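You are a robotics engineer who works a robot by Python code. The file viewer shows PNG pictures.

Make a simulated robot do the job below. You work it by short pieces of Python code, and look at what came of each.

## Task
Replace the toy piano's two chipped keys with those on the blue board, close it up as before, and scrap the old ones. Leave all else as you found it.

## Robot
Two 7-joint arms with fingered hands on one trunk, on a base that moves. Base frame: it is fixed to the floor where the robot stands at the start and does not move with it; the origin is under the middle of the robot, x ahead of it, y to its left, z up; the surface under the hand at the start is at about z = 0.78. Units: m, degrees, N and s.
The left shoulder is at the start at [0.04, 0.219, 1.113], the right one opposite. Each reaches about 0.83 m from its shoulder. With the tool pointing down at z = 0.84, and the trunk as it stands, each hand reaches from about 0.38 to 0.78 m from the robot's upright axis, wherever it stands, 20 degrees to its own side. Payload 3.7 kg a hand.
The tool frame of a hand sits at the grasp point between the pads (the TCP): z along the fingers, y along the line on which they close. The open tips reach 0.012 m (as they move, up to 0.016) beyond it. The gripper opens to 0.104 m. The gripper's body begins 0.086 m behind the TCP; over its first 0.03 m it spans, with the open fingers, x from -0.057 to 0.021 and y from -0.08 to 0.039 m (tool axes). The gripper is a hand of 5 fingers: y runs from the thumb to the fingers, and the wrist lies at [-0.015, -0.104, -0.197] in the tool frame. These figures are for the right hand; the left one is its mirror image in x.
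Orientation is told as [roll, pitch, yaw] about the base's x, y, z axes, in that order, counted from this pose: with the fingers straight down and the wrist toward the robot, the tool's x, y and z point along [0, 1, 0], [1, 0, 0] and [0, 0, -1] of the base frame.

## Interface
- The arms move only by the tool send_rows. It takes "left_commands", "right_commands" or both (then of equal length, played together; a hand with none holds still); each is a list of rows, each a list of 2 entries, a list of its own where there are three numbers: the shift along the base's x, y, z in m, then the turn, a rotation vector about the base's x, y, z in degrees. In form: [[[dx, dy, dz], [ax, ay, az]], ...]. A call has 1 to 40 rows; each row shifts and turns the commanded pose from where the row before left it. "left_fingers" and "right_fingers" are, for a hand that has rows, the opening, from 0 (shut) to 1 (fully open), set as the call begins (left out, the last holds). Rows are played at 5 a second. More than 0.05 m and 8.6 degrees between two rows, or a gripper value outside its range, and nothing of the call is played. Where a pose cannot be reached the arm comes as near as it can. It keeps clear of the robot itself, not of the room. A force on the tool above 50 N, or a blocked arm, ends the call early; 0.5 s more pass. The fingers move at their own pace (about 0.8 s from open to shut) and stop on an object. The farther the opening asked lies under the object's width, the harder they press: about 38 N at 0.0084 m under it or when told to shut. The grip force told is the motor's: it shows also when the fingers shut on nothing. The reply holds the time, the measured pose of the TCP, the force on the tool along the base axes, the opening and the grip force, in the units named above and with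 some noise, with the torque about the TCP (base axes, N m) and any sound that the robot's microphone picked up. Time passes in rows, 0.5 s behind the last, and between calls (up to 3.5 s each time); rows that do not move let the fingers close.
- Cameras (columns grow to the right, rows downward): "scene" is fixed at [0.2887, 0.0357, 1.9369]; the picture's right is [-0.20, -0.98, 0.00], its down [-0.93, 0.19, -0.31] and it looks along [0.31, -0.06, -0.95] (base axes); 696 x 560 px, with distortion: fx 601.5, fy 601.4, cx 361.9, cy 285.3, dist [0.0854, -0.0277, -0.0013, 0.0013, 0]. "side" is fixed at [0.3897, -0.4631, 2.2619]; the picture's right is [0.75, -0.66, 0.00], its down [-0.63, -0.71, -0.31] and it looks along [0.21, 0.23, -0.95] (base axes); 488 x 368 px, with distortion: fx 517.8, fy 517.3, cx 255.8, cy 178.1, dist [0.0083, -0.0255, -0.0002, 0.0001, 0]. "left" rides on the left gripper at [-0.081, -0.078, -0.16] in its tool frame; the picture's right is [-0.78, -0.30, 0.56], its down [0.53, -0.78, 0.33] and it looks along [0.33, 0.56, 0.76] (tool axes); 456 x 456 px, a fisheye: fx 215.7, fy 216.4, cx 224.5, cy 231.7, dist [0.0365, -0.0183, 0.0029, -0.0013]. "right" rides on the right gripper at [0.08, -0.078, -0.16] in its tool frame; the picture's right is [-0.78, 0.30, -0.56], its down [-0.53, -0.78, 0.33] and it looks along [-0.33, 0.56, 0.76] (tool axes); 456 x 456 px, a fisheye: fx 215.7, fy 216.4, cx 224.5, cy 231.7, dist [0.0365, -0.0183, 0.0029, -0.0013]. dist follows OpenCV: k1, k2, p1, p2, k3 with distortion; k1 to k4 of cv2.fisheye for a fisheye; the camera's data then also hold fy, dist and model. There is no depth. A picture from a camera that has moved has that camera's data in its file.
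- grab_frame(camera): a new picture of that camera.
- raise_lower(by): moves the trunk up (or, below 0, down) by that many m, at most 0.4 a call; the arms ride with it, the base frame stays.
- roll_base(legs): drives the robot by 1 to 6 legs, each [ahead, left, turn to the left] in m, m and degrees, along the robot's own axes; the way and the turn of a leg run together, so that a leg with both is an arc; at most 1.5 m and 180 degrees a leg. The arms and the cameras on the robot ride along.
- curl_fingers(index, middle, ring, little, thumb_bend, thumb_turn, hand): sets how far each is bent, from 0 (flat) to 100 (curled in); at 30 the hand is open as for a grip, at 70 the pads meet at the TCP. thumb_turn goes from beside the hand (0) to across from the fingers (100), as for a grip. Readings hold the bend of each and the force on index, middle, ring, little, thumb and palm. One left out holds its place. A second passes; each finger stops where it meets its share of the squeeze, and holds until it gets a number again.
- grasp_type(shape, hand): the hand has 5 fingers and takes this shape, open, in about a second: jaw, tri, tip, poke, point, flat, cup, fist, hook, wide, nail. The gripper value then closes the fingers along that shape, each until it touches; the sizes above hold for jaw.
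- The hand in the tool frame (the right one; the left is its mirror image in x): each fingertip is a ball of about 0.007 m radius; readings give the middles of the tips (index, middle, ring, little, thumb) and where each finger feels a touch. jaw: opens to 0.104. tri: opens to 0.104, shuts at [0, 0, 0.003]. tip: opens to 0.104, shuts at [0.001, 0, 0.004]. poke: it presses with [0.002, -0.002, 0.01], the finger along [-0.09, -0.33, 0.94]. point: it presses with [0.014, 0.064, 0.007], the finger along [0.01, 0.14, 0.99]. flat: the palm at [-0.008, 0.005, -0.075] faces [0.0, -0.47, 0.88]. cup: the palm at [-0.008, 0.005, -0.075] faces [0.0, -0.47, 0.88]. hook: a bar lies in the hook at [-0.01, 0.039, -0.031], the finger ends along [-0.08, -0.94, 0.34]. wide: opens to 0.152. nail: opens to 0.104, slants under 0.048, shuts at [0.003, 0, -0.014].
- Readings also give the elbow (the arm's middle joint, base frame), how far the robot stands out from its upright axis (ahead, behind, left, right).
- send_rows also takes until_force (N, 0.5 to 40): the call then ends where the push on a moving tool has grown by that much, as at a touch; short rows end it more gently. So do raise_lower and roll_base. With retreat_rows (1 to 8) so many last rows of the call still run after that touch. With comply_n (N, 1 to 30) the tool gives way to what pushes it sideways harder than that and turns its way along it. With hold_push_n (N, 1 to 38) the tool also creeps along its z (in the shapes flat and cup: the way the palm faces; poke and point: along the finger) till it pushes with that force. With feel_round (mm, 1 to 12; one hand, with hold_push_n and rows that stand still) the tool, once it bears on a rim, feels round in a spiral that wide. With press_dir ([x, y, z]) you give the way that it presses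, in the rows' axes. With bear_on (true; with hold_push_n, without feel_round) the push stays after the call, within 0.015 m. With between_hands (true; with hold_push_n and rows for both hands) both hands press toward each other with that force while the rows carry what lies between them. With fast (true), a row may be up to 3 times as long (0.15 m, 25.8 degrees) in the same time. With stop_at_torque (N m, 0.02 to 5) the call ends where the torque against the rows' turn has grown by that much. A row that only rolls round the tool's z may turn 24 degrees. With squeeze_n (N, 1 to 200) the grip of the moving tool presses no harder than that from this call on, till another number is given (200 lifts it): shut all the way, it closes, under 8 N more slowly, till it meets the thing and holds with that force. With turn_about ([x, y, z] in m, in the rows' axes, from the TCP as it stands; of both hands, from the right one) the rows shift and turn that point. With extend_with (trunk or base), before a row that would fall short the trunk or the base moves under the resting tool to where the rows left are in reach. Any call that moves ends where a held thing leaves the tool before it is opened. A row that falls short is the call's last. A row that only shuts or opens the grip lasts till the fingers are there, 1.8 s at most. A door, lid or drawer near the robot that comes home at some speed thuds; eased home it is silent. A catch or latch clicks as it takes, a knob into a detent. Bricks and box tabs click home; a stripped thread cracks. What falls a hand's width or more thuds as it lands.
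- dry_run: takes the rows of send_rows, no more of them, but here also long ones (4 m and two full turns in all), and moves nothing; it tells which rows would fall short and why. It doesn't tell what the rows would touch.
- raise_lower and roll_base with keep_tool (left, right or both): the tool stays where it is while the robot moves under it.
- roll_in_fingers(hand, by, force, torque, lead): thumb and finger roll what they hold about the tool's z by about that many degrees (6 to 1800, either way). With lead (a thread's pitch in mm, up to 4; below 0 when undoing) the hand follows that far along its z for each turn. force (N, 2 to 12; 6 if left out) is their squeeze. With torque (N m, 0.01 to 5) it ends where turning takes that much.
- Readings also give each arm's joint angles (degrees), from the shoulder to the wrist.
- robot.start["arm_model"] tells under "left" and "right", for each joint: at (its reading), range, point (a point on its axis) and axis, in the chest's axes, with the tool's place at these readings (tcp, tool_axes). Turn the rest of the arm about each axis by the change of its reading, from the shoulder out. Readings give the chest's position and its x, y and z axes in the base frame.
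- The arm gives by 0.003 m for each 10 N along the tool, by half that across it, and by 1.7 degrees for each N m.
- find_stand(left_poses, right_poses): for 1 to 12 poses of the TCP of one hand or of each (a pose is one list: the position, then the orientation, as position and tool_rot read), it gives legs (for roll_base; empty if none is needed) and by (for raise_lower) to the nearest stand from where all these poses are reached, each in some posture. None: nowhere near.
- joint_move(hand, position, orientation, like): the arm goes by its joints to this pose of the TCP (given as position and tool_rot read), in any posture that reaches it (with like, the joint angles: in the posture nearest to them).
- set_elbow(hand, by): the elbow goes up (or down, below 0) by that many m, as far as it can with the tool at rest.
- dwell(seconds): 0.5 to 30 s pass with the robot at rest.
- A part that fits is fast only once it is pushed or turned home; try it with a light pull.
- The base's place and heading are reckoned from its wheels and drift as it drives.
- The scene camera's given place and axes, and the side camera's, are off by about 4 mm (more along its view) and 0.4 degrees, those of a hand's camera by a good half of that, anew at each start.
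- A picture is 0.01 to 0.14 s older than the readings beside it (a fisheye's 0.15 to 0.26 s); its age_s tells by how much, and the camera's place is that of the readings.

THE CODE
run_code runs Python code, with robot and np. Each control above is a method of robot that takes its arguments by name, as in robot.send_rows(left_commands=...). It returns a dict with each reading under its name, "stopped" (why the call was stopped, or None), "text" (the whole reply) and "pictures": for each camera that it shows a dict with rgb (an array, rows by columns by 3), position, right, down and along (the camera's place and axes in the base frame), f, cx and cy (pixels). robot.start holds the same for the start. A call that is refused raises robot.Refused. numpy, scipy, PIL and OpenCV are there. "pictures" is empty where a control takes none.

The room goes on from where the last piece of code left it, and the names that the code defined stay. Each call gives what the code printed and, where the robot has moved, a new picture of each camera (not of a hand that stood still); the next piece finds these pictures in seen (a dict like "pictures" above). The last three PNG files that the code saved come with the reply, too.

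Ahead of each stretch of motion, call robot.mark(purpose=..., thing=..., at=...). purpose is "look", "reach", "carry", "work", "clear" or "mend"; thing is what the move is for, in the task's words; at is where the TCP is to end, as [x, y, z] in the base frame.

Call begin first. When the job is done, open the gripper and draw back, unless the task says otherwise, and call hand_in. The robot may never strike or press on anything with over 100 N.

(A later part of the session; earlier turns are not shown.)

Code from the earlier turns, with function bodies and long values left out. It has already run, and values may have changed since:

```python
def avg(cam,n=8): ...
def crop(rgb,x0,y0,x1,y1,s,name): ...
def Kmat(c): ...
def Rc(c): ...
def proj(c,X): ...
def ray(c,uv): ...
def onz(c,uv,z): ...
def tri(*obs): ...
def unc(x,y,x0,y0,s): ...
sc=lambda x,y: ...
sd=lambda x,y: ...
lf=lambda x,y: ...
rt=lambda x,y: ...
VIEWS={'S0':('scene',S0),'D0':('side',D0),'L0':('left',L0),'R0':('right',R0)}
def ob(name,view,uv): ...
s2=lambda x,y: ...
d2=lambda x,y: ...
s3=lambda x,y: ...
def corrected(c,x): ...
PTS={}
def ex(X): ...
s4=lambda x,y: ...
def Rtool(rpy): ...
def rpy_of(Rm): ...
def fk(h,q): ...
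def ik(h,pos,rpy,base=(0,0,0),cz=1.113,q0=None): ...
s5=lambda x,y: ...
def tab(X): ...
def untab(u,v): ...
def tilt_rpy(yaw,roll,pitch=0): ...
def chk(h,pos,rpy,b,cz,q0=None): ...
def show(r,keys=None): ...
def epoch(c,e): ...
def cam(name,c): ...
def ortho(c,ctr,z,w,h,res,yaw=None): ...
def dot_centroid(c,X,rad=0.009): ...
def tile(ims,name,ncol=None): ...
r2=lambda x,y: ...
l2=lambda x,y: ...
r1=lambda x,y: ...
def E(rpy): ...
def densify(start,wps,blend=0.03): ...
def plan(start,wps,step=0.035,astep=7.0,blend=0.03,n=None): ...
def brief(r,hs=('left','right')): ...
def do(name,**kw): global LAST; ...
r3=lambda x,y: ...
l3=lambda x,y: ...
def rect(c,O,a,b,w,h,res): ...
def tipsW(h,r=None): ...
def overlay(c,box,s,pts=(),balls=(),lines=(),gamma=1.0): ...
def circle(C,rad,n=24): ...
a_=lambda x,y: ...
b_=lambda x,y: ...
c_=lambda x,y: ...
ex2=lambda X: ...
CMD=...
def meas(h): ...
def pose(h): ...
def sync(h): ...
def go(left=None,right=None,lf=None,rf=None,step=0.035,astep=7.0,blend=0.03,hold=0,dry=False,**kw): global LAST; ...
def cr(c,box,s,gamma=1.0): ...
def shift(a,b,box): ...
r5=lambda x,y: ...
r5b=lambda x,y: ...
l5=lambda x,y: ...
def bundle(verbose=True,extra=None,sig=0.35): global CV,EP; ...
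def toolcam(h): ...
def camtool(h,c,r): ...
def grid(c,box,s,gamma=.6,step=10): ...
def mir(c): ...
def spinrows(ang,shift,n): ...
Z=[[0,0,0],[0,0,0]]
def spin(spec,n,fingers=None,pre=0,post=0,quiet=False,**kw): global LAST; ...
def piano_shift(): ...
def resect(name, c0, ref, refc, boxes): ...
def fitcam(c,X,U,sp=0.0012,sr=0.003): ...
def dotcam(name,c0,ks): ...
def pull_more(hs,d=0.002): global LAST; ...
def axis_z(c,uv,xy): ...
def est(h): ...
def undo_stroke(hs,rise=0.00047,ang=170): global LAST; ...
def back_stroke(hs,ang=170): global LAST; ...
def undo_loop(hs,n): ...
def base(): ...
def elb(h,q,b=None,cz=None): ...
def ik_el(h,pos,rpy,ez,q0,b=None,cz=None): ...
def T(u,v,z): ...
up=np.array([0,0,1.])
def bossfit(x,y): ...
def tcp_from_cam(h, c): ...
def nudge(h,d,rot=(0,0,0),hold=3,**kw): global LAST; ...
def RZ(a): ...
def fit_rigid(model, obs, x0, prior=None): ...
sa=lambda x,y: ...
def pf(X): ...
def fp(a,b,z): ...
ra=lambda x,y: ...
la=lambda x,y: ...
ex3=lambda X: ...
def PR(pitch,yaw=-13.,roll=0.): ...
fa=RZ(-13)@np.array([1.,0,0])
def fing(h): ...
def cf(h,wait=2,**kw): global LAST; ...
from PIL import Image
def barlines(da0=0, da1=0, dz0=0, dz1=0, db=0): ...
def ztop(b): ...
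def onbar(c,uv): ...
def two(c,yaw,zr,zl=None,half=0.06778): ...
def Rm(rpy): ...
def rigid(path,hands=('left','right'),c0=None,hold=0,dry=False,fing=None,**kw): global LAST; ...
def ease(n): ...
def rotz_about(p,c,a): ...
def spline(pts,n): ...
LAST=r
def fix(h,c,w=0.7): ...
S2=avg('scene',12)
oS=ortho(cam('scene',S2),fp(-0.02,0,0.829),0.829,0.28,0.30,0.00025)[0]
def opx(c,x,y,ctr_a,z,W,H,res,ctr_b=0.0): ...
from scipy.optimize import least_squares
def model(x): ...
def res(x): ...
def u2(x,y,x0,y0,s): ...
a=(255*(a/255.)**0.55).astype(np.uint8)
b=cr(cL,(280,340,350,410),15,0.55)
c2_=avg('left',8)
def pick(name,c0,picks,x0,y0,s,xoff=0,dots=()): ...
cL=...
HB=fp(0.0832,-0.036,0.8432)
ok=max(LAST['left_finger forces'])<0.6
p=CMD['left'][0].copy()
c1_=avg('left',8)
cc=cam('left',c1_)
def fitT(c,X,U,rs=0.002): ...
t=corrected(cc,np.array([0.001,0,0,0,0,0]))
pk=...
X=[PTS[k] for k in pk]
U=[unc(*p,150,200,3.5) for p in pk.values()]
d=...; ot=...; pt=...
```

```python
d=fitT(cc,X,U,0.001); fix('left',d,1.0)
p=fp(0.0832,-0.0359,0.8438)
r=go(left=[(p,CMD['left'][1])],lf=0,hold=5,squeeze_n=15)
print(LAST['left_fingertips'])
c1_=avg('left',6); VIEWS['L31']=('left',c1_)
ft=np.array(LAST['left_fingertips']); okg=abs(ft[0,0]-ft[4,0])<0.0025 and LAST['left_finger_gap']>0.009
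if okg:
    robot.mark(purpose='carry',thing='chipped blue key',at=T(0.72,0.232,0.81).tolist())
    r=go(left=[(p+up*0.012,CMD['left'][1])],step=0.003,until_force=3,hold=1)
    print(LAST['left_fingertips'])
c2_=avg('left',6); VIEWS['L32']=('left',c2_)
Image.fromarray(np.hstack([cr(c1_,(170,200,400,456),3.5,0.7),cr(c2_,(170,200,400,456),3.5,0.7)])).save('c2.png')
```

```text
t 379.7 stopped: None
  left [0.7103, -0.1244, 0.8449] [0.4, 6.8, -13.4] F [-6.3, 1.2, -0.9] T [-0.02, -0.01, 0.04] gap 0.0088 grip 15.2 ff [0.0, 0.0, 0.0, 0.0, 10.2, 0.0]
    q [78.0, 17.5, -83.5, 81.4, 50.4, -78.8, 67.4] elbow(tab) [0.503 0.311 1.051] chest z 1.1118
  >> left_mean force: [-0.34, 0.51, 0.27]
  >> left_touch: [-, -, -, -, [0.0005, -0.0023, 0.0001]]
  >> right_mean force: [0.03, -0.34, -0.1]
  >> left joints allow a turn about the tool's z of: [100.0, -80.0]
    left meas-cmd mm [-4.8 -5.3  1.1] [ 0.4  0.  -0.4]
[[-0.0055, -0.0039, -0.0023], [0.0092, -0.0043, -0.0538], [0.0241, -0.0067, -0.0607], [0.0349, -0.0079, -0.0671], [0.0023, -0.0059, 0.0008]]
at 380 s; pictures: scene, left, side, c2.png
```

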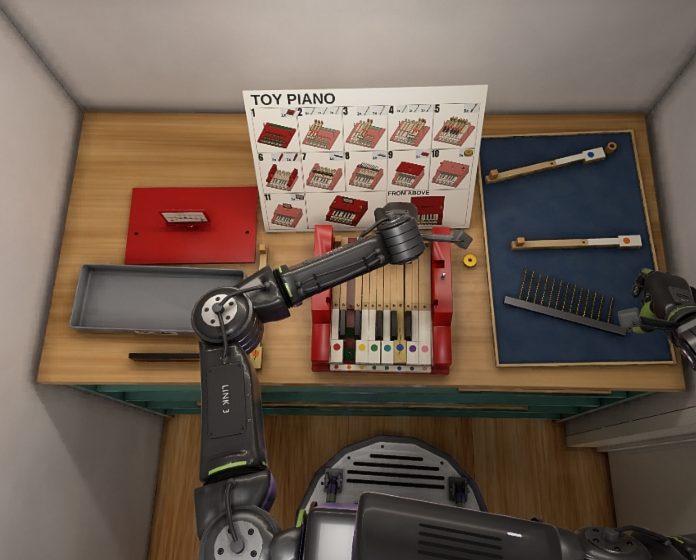

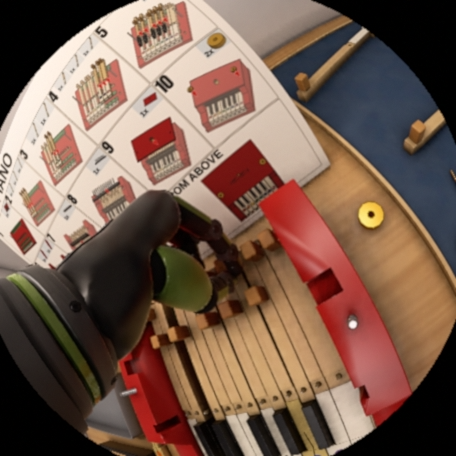

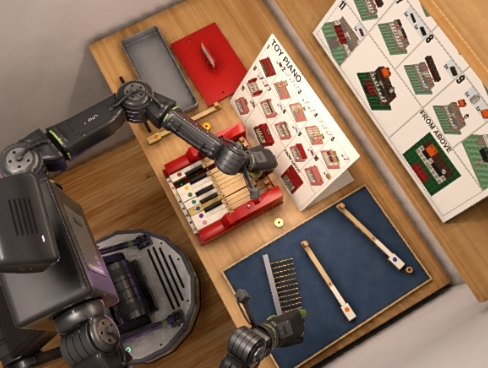

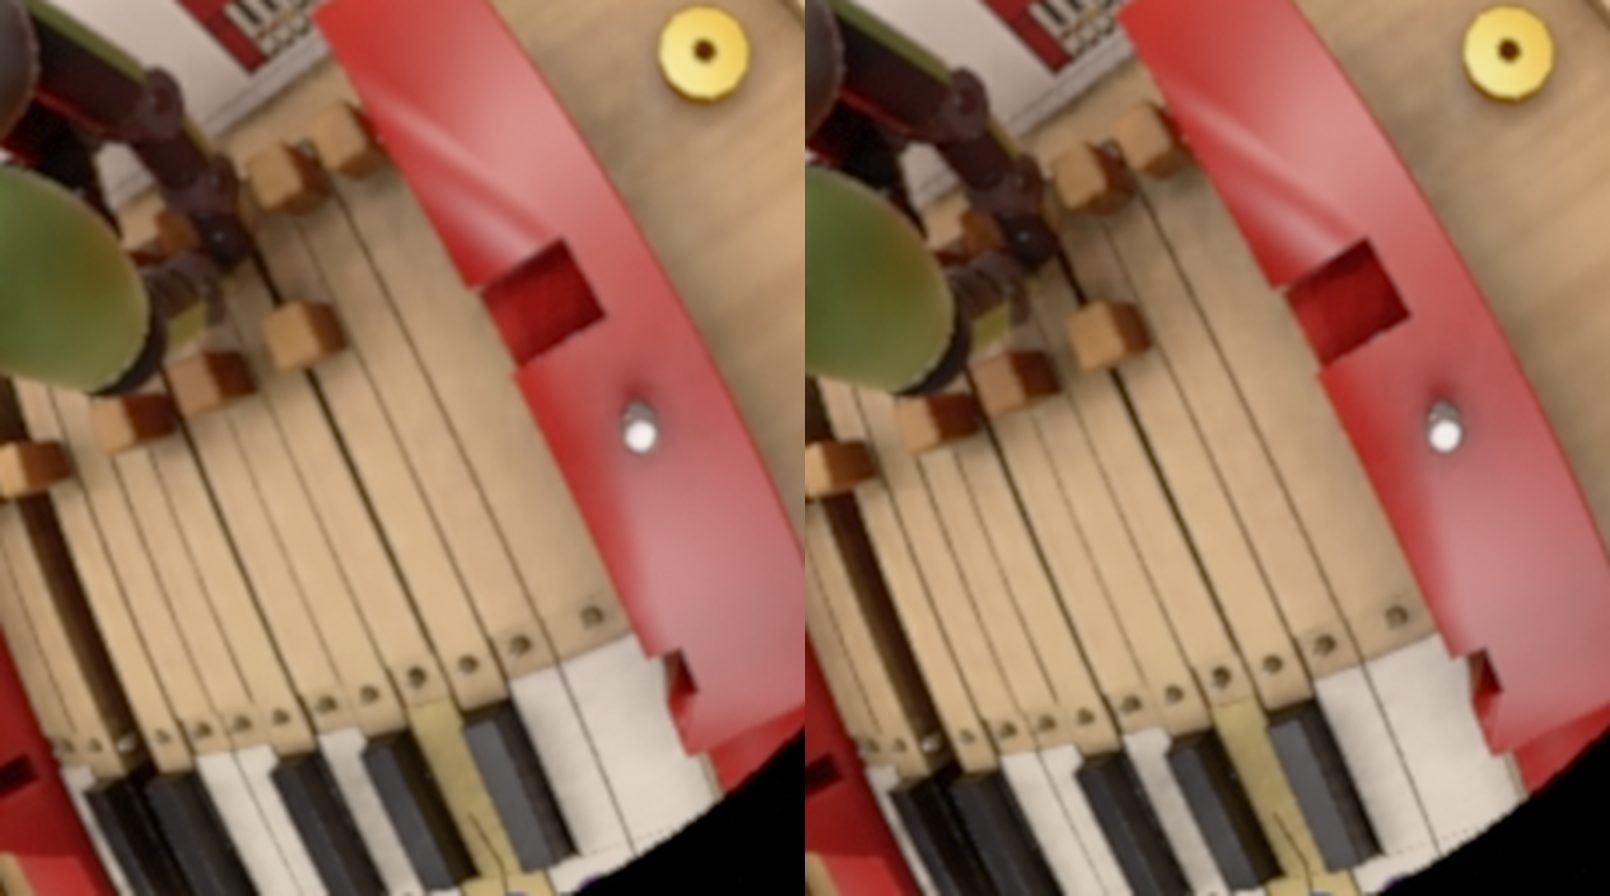

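```python
robot.mark(purpose='mend',thing='chipped blue key',at=HB.tolist())
r=robot.send_rows(left_commands=[Z]*3,left_fingers=0.23); LAST=r; brief(r,['left'])
print(LAST['left_fingertips'])
S=avg('scene',10); c1_=avg('left',10); VIEWS['L33']=('left',c1_)
print('shift vs S2',shift(S2['rgb'],S['rgb'],(425,300,455,378)),shift(S2['rgb'],S['rgb'],(308,300,335,378)), shift(S2['rgb'],S['rgb'],(480,130,560,190)))
oS=ortho(cam('scene',S),fp(-0.02,0,0.829),0.829,0.28,0.30,0.0003)[0]; Image.fromarray(oS).save('c1.png')
a=cr(VIEWS['L24'][1],(190,230,280,320),9,0.55); b=cr(c1_,(190,230,280,320),9,0.55)
Image.fromarray(np.hstack([a,b])).save('c2.png')
```

```text
t 382.2 stopped: None
  left [0.7087, -0.1233, 0.8423] [0.3, 6.8, -13.5] F [0.5, -0.3, -0.6] T [0.01, 0.01, -0.04] gap 0.0239 grip 0.0 ff [0.1, 0.0, 0.0, 0.0, 0.4, 0.0]
    q [77.9, 17.4, -83.5, 81.8, 50.2, -79.0, 67.7] elbow(tab) [0.503 0.311 1.051] chest z 1.113
  >> left_mean force: [-1.07, -0.39, 0.42]
  >> left_touch: [-, -, -, -, [-0.0067, -0.0233, -0.003]]
  >> right_mean force: [0.08, -0.17, 0.0]
  >> left joints allow a turn about the tool's z of: [100.0, -80.0]
[[-0.0008, 0.02, 0.0045], [0.0093, -0.0043, -0.0473], [0.0253, -0.0074, -0.0552], [0.0371, -0.0083, -0.0631], [0.0001, -0.0203, 0.0034]]
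Traceback (most recent call last):
  File "code128", line 5, in <module>
    print('shift vs S2',shift(S2['rgb'],S['rgb'],(425,300,455,378)),shift(S2['rgb'],S['rgb'],(308,300,335,378)), shift(S2['rgb'],S['rgb'],(480,130,560,190)))
                        ~~~~~^^^^^^^^^^^^^^^^^^^^^^^^^^^^^^^^^^^^^^
  File "code23", line 8, in shift
    cc,M=cv2.findTransformECC(g(a),g(b),M,cv2.MOTION_TRANSLATION,(3,100,1e-6),None,1); return round(cc,3),M[:,2]
                              ~^^^
  File "code23", line 6, in <lambda>
    x0,y0,x1,y1=box; g=lambda c:cv2.cvtColor(c['rgb'][y0:y1,x0:x1],cv2.COLOR_RGB2GRAY).astype(np.float32)
                                             ~^^^^^^^
IndexError: only integers, slices (`:`), ellipsis (`...`), numpy.newaxis (`None`) and integer or boolean arrays are valid indices
at 382 s; pictures: scene, left, side
```

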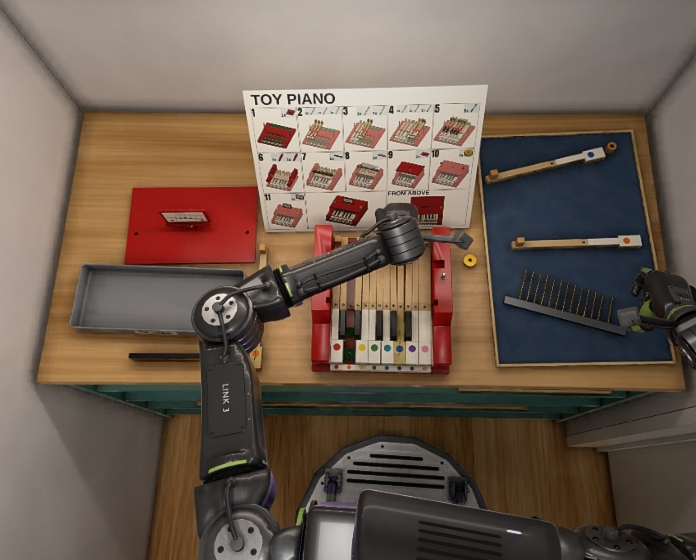

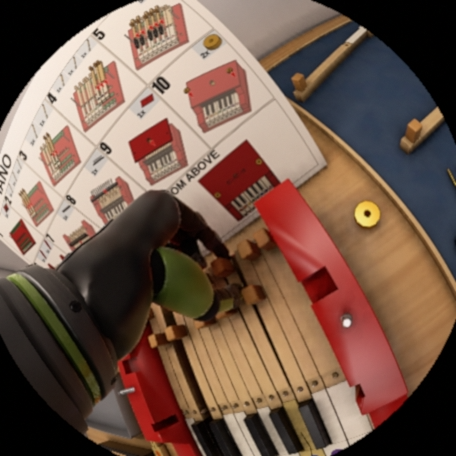

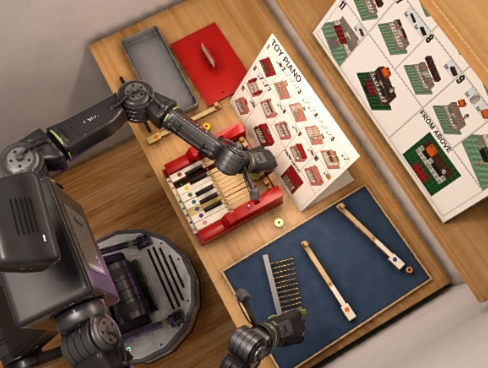

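```python
print('shift vs S2',shift(S2,S,(425,300,455,378)),shift(S2,S,(308,300,335,378)), shift(S2,S,(480,130,560,190)))
def toolpts(h,c,P):
    p,o=tcp_from_cam(h,c); R=Rtool(o); R=R.as_matrix() if hasattr(R,'as_matrix') else R
    return [p+R@np.array(x) for x in P]
def hambox(h,c,pitch,x=0.0,y=0.0005,ztop=-0.007):
    # hammer upright in the world, tool pitched by 'pitch'
    t=np.radians(pitch); out=[]
    def tp(dx,dy,dz): # dy along key, dz down, relative to TCP (level axes)
        return [x+dx, dy*np.cos(t)+dz*np.sin(t), -dy*np.sin(t)+dz*np.cos(t)]
    top=[tp(sx*0.0055,y+sy*0.006,ztop) for sx,sy in ((-1,-1),(1,-1),(1,1),(-1,1))]
    bot=[tp(sx*0.0055,y+sy*0.006,ztop+0.022) for sx,sy in ((-1,-1),(1,-1),(1,1),(-1,1))]
    W=toolpts(h,c,top+bot)
    return [(W[i],W[(i+1)%4]) for i in range(4)]+[(W[0],W[4]),(W[3],W[7]),(W[4],W[7]),(W[1],W[5]),(W[4],W[5])]
ims=[]
for k,pit,tips in (('L24',3.6,[[-0.001,0.0123,0.0029],[0.0003,-0.0112,0.0025]]),('L27',3.6,[[0,0.019,0.004],[0,-0.020,0.0035]]),('L30',6.6,[[0.0,0.019,0.005],[-0.0016,-0.0196,0.0033]]),('L29',6.2,[[-0.0065,0.0108,0.0057],[-0.003,-0.0121,0.003]]),('L31',6.8,[[-0.0055,-0.0039,-0.0023],[0.0023,-0.0059,0.0008]]),('L33',6.8,[[-0.0008,0.02,0.0045],[0.0001,-0.0203,0.0034]])):
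    c=cam('left',VIEWS[k][1])
    ims.append(overlay(c,(195,235,265,305),8.5,lines=hambox('left',c,pit),balls=toolpts('left',c,tips),gamma=0.45))
Image.fromarray(np.vstack([np.hstack(ims[:3]),np.hstack(ims[3:])])).save('c2.png')
```

```text
shift vs S2 (0.98, array([-0.0038, -0.0109], dtype=float32)) (0.986, array([ 0.1064, -0.0168], dtype=float32)) (1.0, array([-0.0017,  0.0025], dtype=float32))
at 382 s; pictures: c2.png
```

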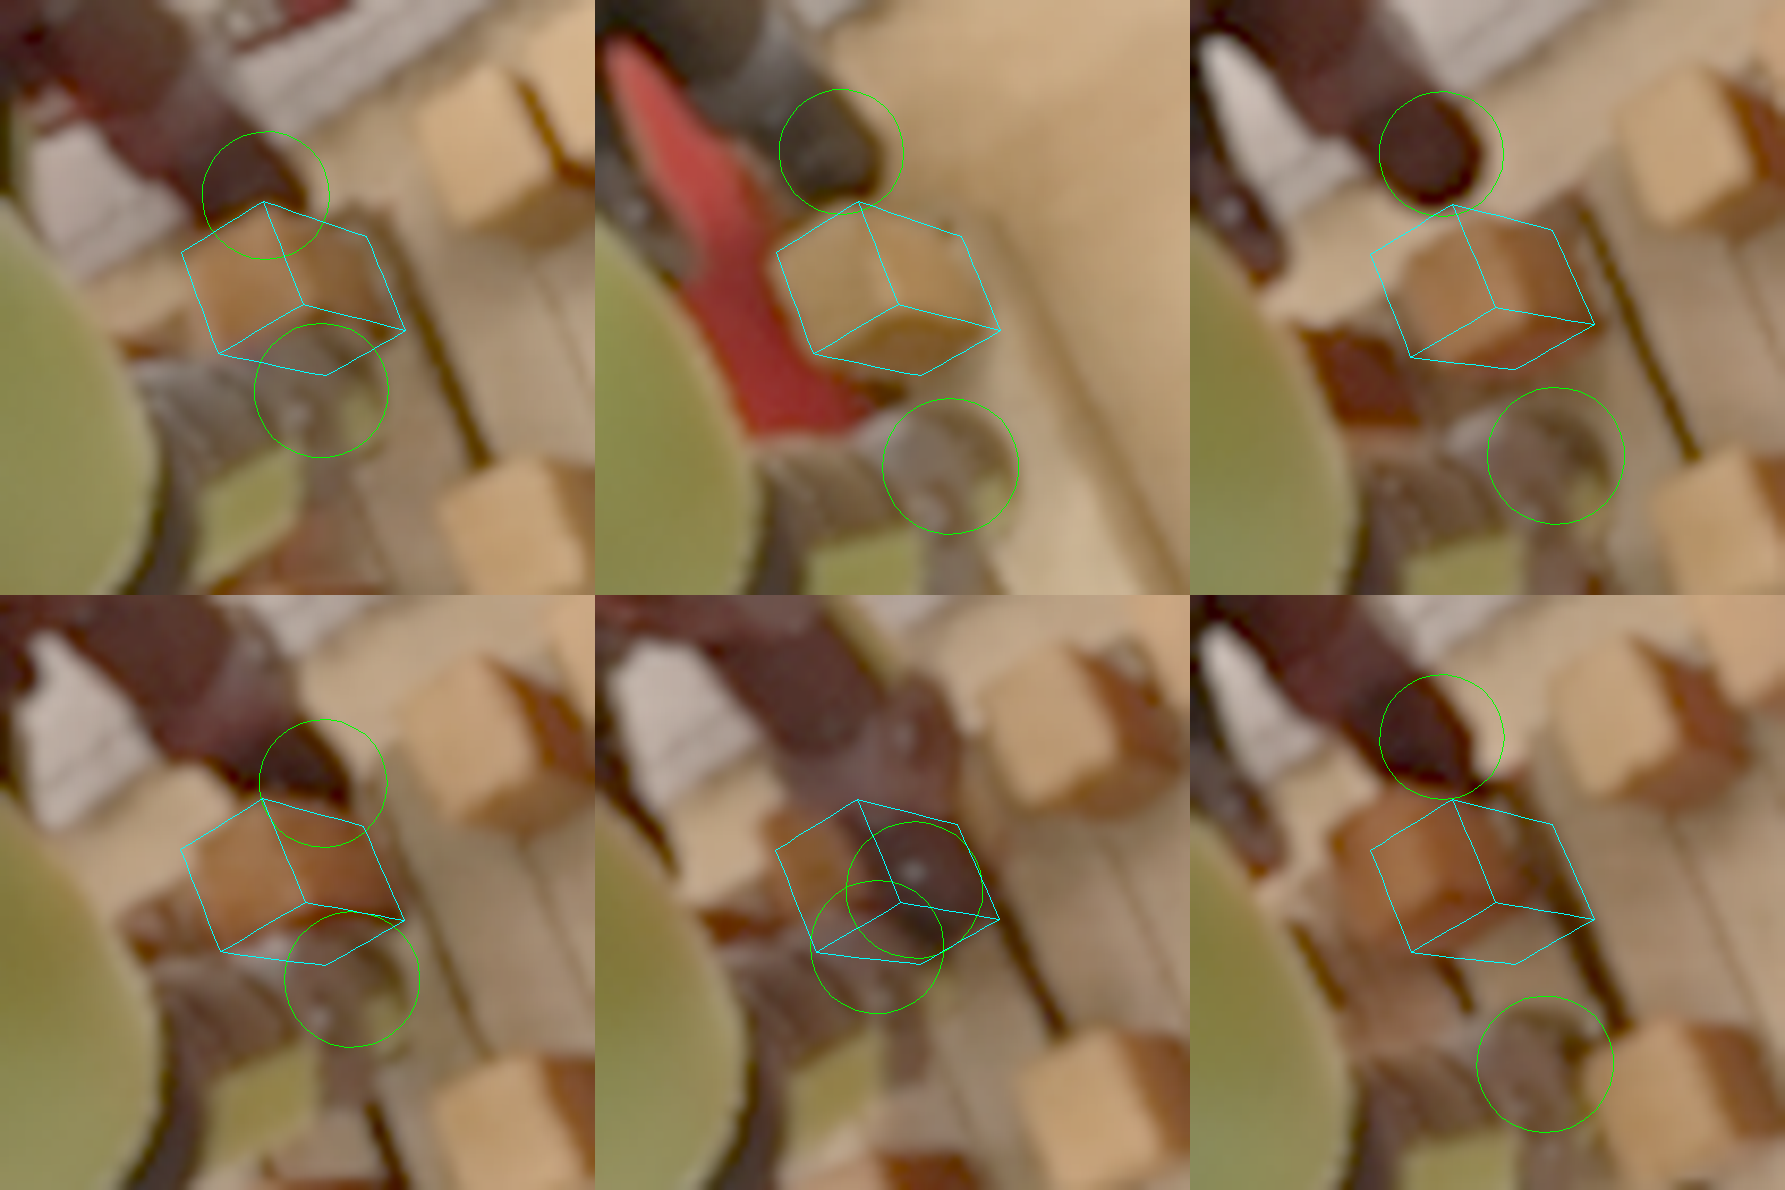

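```python
m=meas('left'); cur=pf(m[0]); print(cur)
ps=[robot.grab_frame(camera='left') for i in range(3)]
print([np.round(tcp_from_cam('left',cam('left',(p['pictures']['left'] if 'pictures' in p else p)))[0],4) for p in ps])
CMD['left']=[m[0].copy(),np.array([0,6.8,-13.0])]
r=go(left=[(fp(0.0825,-0.0372,0.8452),[0,4.4,-13])],step=0.003,astep=1.0,hold=2)
print(pf(meas('left')[0]),LAST['left_fingertips'])
c1_=avg('left',8); VIEWS['L34']=('left',c1_); c=cam('left',c1_)
a=overlay(c,(195,235,265,305),11,lines=hambox('left',c,4.2),gamma=0.45)
b=cr(c1_,(170,200,400,456),3.01,0.7)[:770]
Image.fromarray(np.hstack([a,b])).save('c2.png')
```

```text
[ 0.0779 -0.0414  0.8423]
[array([ 0.7077, -0.1239,  0.8432]), array([ 0.7077, -0.1239,  0.8432]), array([ 0.7077, -0.1239,  0.8432])]
t 383.5 stopped: None
  left [0.7179, -0.1194, 0.8478] [0.5, 4.4, -13.1] F [-0.5, 0.3, 1.3] T [0.0, -0.02, -0.04] gap 0.023 grip 0.0 ff [0.0, 0.0, 0.1, 0.0, 0.0, 0.0]
    q [78.1, 18.3, -83.6, 82.4, 48.2, -78.2, 68.3] elbow(tab) [0.5   0.315 1.054] chest z 1.113
  >> left_mean force: [-0.08, -0.04, 0.18]
  >> right_mean force: [-0.11, 0.12, 0.27]
  >> left joints allow a turn about the tool's z of: [100.0, -80.0]
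    left meas-cmd mm [3.8 0.8 2.6] [ 0.5  0.  -0.1]
[ 0.086  -0.0355  0.8478] [[-0.0002, 0.0185, 0.0041], [0.0093, -0.0043, -0.0473], [0.0253, -0.0074, -0.0552], [0.0371, -0.0083, -0.0631], [0.0001, -0.0203, 0.0034]]
at 384 s; pictures: scene, left, side, c2.png
```

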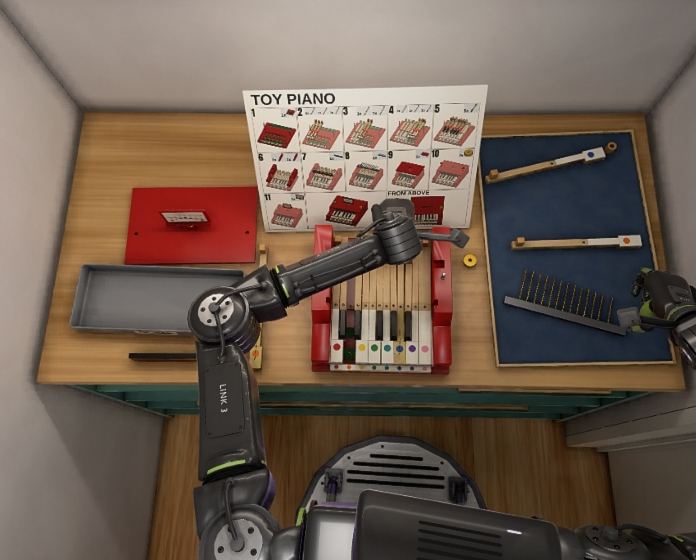

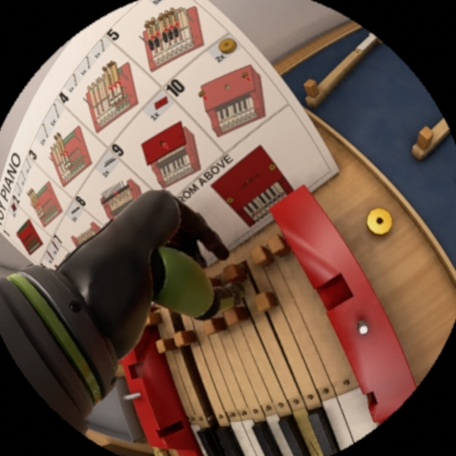

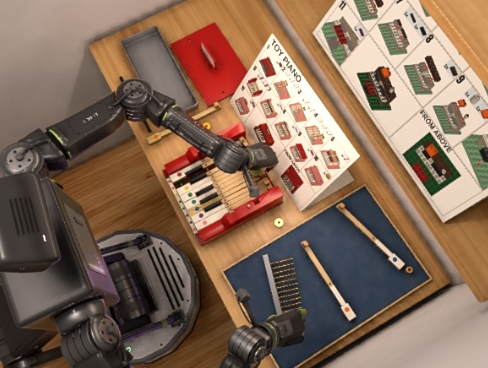

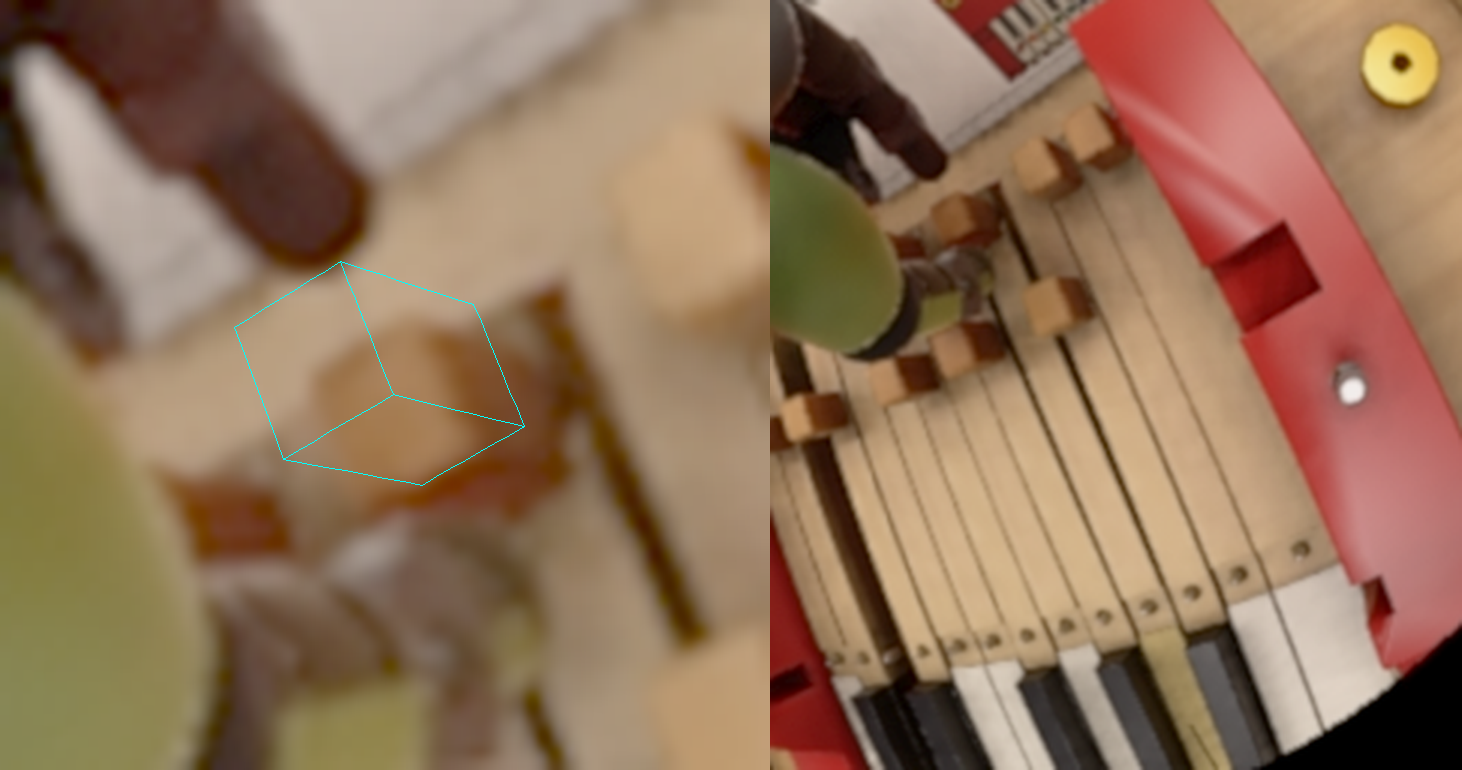

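```python
S=avg('scene',10); D=avg('side',10)
o1=ortho(cam('scene',S),fp(-0.07,-0.02,0.829),0.829,0.16,0.20,0.00022)[0]; o0=ortho(cam('scene',S2),fp(-0.07,-0.02,0.829),0.829,0.16,0.20,0.00022)[0]
Image.fromarray(np.hstack([o0,o1])).save('c1.png')
o2=ortho(c,fp(0.0,-0.02,0.828),0.828,0.16,0.22,0.00022)[0]; o3=ortho(cam('left',VIEWS['L28'][1]),fp(0.0,-0.02,0.828),0.828,0.16,0.22,0.00022)[0]
Image.fromarray((255*(np.hstack([o3,o2])/255.)**0.7).astype(np.uint8)).save('c2.png')
```

```text
at 384 s; pictures: c1.png, c2.png
```

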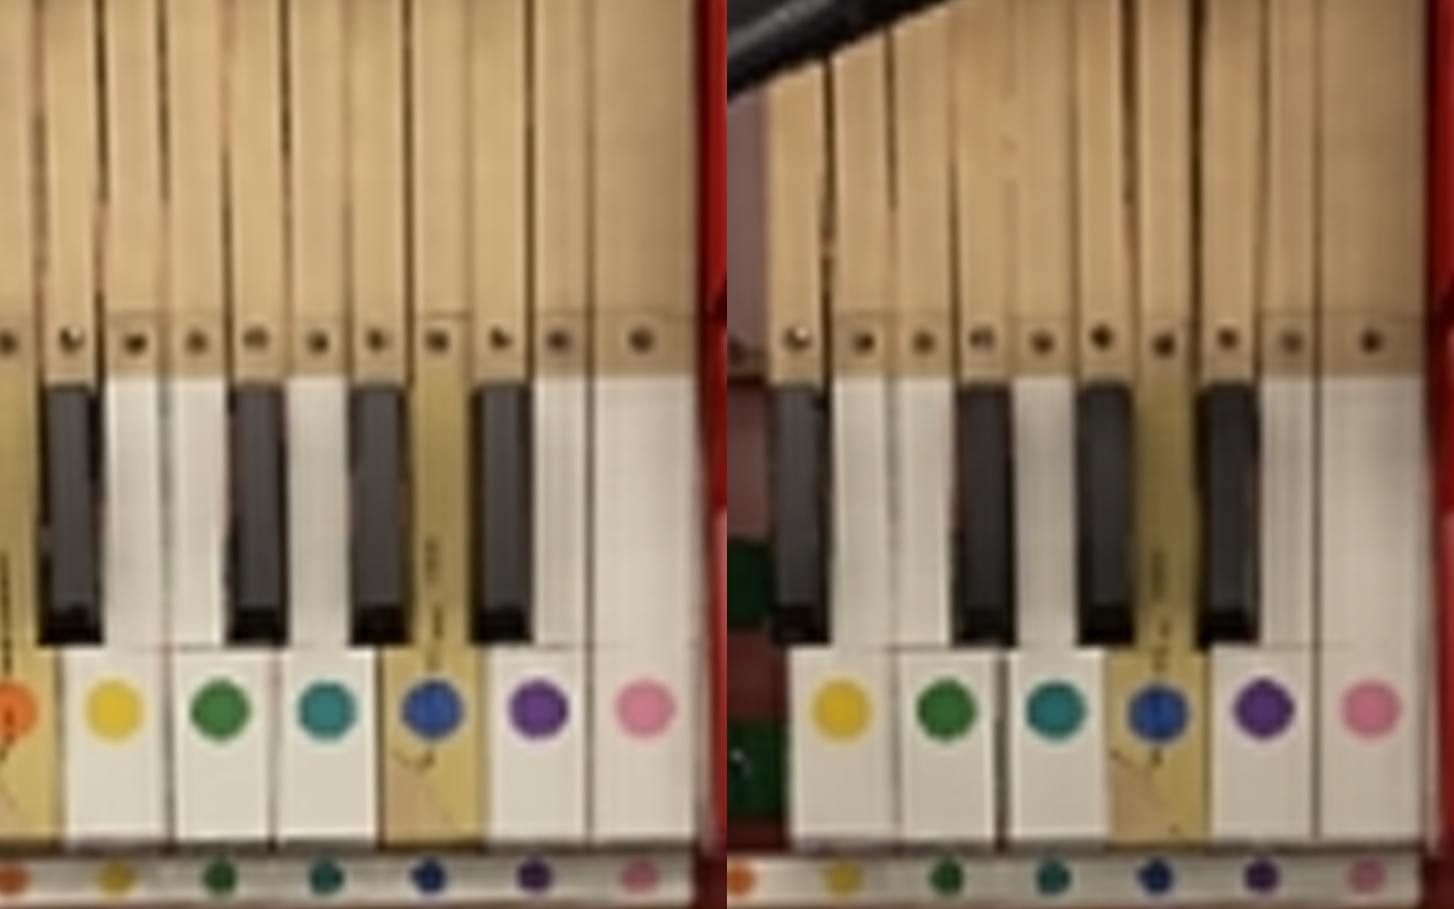

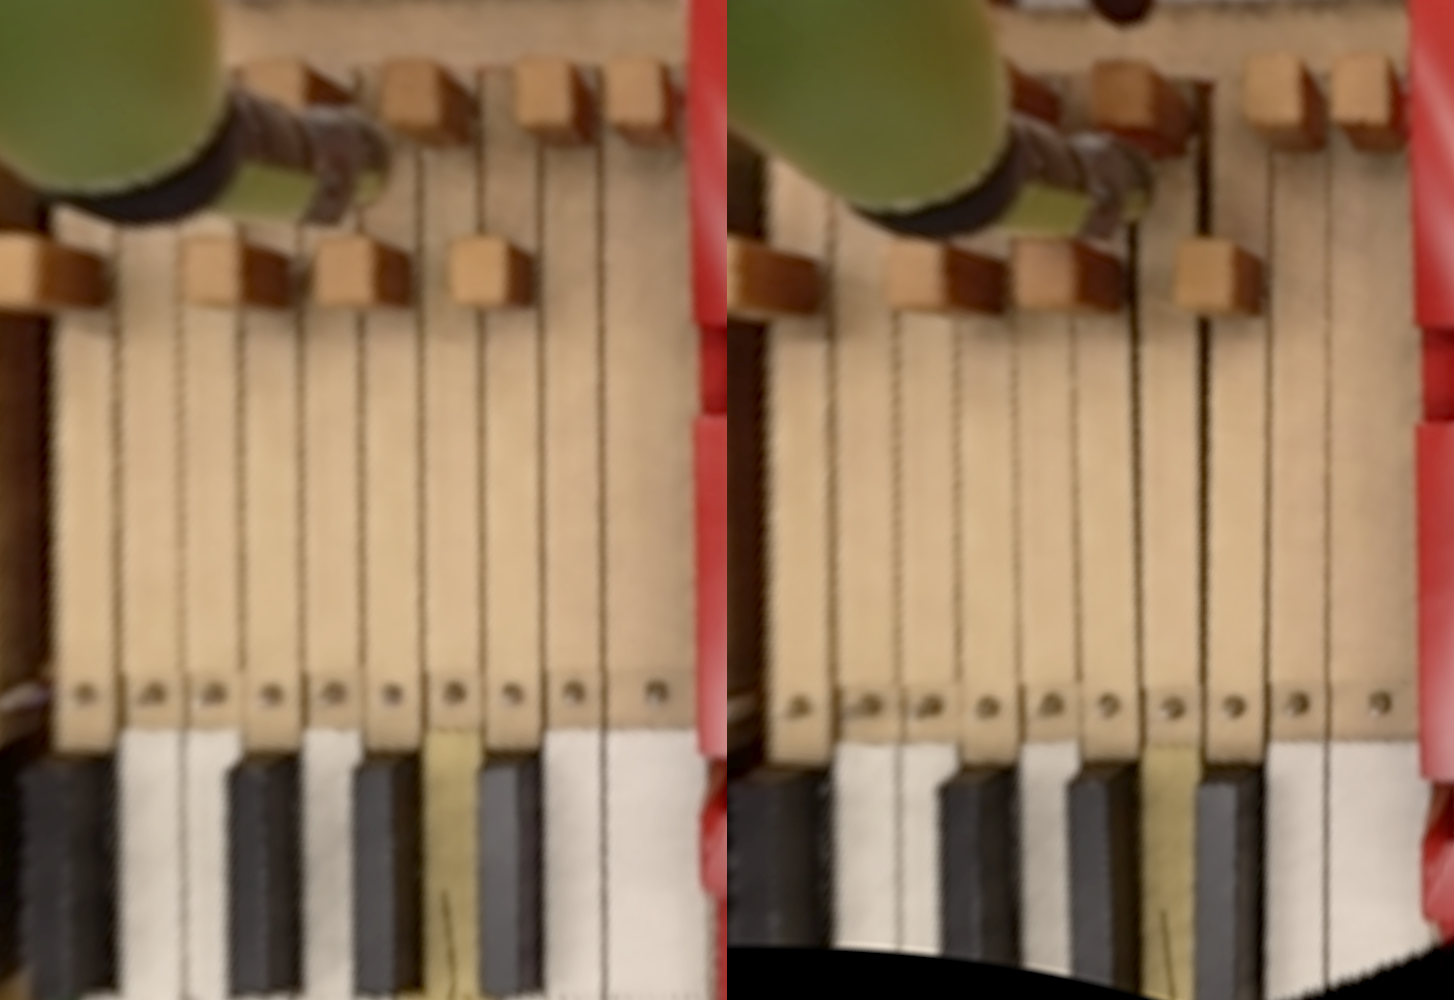

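```python
CMD['left'][0]=meas('left')[0].copy()
r=go(left=[(fp(0.0816,-0.0362,0.8450),[0,4.4,-13])],step=0.003,hold=1)
print(pf(meas('left')[0]))
c0_=avg('left',6); c=cam('left',c0_); a=overlay(c,(195,235,265,305),11,lines=hambox('left',c,4.2),gamma=0.45)
r=robot.send_rows(left_commands=[Z]*6,left_fingers=0,squeeze_n=4); LAST=r; brief(r,['left'])
print(pf(meas('left')[0]),LAST['left_fingertips'])
c1_=avg('left',6); VIEWS['L35']=('left',c1_); c=cam('left',c1_)
b=overlay(c,(195,235,265,305),11,lines=hambox('left',c,4.2),gamma=0.45)
Image.fromarray(np.hstack([a,b])).save('c2.png')
```

```text
t 384.2 stopped: None
  left [0.7145, -0.1185, 0.8438] [0.4, 4.4, -13.1] F [-1.3, 0.0, -0.5] T [-0.03, 0.01, -0.02] gap 0.023 grip 0.0 ff [0.0, 0.1, 0.0, 0.1, 0.0, 0.0]
    q [77.7, 18.6, -83.7, 83.3, 47.7, -78.4, 69.0] elbow(tab) [0.5   0.316 1.05 ] chest z 1.113
  >> left joints allow a turn about the tool's z of: [110.0, -80.0]
    left meas-cmd mm [ 1.   0.6 -1.2] [ 0.4  0.  -0.1]
[ 0.0825 -0.0354  0.8438]
t 386.2 stopped: None
  left [0.7145, -0.1185, 0.8438] [0.5, 4.4, -13.1] F [0.4, -0.7, 0.1] T [0.03, -0.01, 0.01] gap 0.0105 grip 4.0 ff [4.1, 0.0, 0.0, 0.0, 4.2, 0.1]
    q [77.7, 18.6, -83.7, 83.3, 47.7, -78.4, 68.9] elbow(tab) [0.5   0.316 1.05 ] chest z 1.113
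  >> left_mean force: [-0.09, 0.16, 0.14]
  >> left_touch: [[-0.001, 0.007, 0.0051], -, -, -, [-0.0002, -0.0074, 0.002]]
  >> right_mean force: [0.05, -0.07, 0.13]
  >> left joints allow a turn about the tool's z of: [110.0, -80.0]
[ 0.0825 -0.0354  0.8438] [[-0.0007, 0.0119, 0.004], [0.0082, -0.003, -0.0547], [0.0249, -0.0065, -0.062], [0.0359, -0.007, -0.0667], [0.0, -0.0133, 0.003]]
at 386 s; pictures: scene, left, side, c2.png
```

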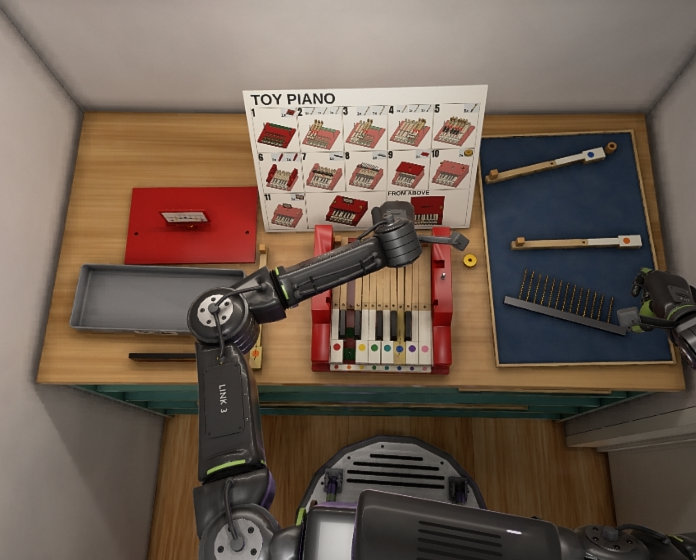

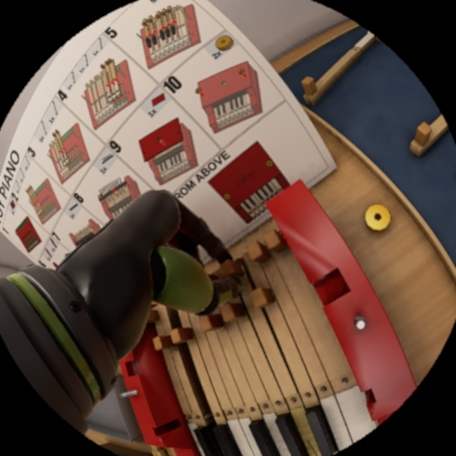

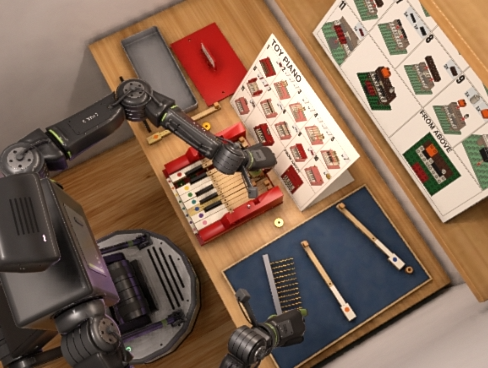

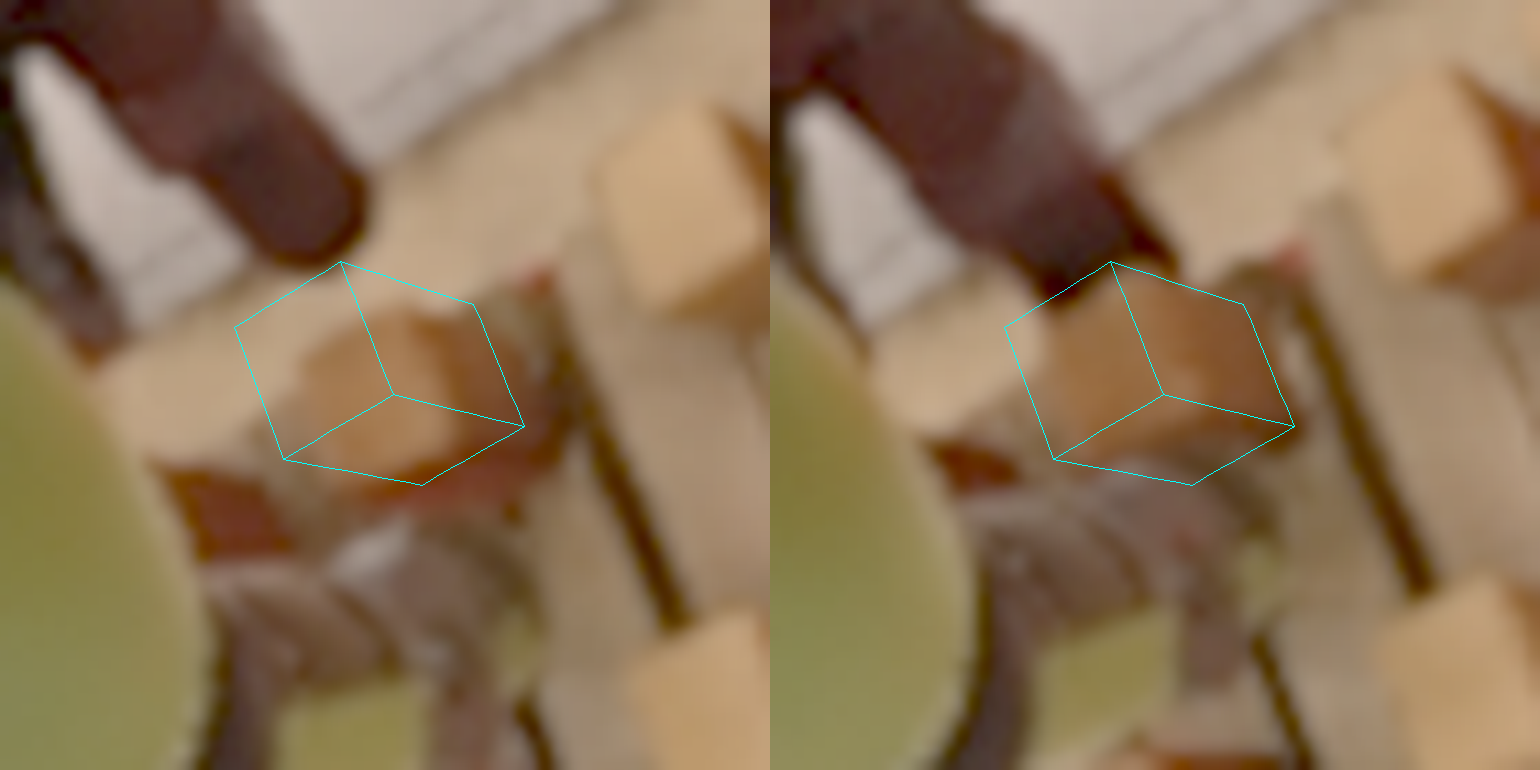

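```python
r=robot.send_rows(left_commands=[Z]*3,left_fingers=0,squeeze_n=18); LAST=r; brief(r,['left'])
ft=np.array(LAST['left_fingertips']); print(ft[[0,4]])
okg=abs(ft[0,0]-ft[4,0])<0.0025 and LAST['left_finger_gap']>0.009 and min(LAST['left_finger forces'][0],LAST['left_finger forces'][4])>10
if okg:
    robot.mark(purpose='carry',thing='chipped blue key',at=T(0.72,0.232,0.81).tolist())
    p=CMD['left'][0].copy()
    r=go(left=[(p+up*0.028,[0,4.6,-12.5])],step=0.004,until_force=3)
    print(np.array(LAST['left_fingertips'])[[0,4]])
    if r['stopped'] is None:
        r=go(left=[(p+up*0.092-fa*0.002,[0,4.6,-12.5])],step=0.016,hold=3)
        print(np.array(LAST['left_fingertips'])[[0,4]])
c1_=avg('left',8); VIEWS['L36']=('left',c1_)
Image.fromarray(cr(c1_,(150,200,456,456),3.5)).save('c2.png')
D=avg('side',6); S=avg('scene',6); VIEWS['S4']=('scene',S); VIEWS['D4']=('side',D)
Image.fromarray(np.hstack([cr(D,(150,120,290,260),5),cr(S,(300,230,460,390),4.375)])).save('c1.png')
```

```text
t 387.1 stopped: None
  left [0.7145, -0.1185, 0.8438] [0.4, 4.3, -13.1] F [0.4, -0.1, 0.8] T [0.02, -0.02, 0.02] gap 0.0089 grip 17.7 ff [16.6, 0.0, 0.1, 0.0, 16.6, 0.1]
    q [77.7, 18.6, -83.8, 83.4, 47.6, -78.4, 69.0] elbow(tab) [0.5   0.316 1.05 ] chest z 1.113
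  >> left_mean force: [-0.04, 0.16, 0.12]
  >> left_touch: [[-0.0014, 0.0069, 0.0038], -, -, -, [-0.0004, -0.0063, 0.0023]]
  >> right_mean force: [0.11, 0.05, 0.15]
  >> left joints allow a turn about the tool's z of: [110.0, -80.0]
[[-0.0013  0.0114  0.0039]
 [-0.0007 -0.0116  0.0025]]
at 387 s; pictures: scene, side, c2.png, c1.png
```

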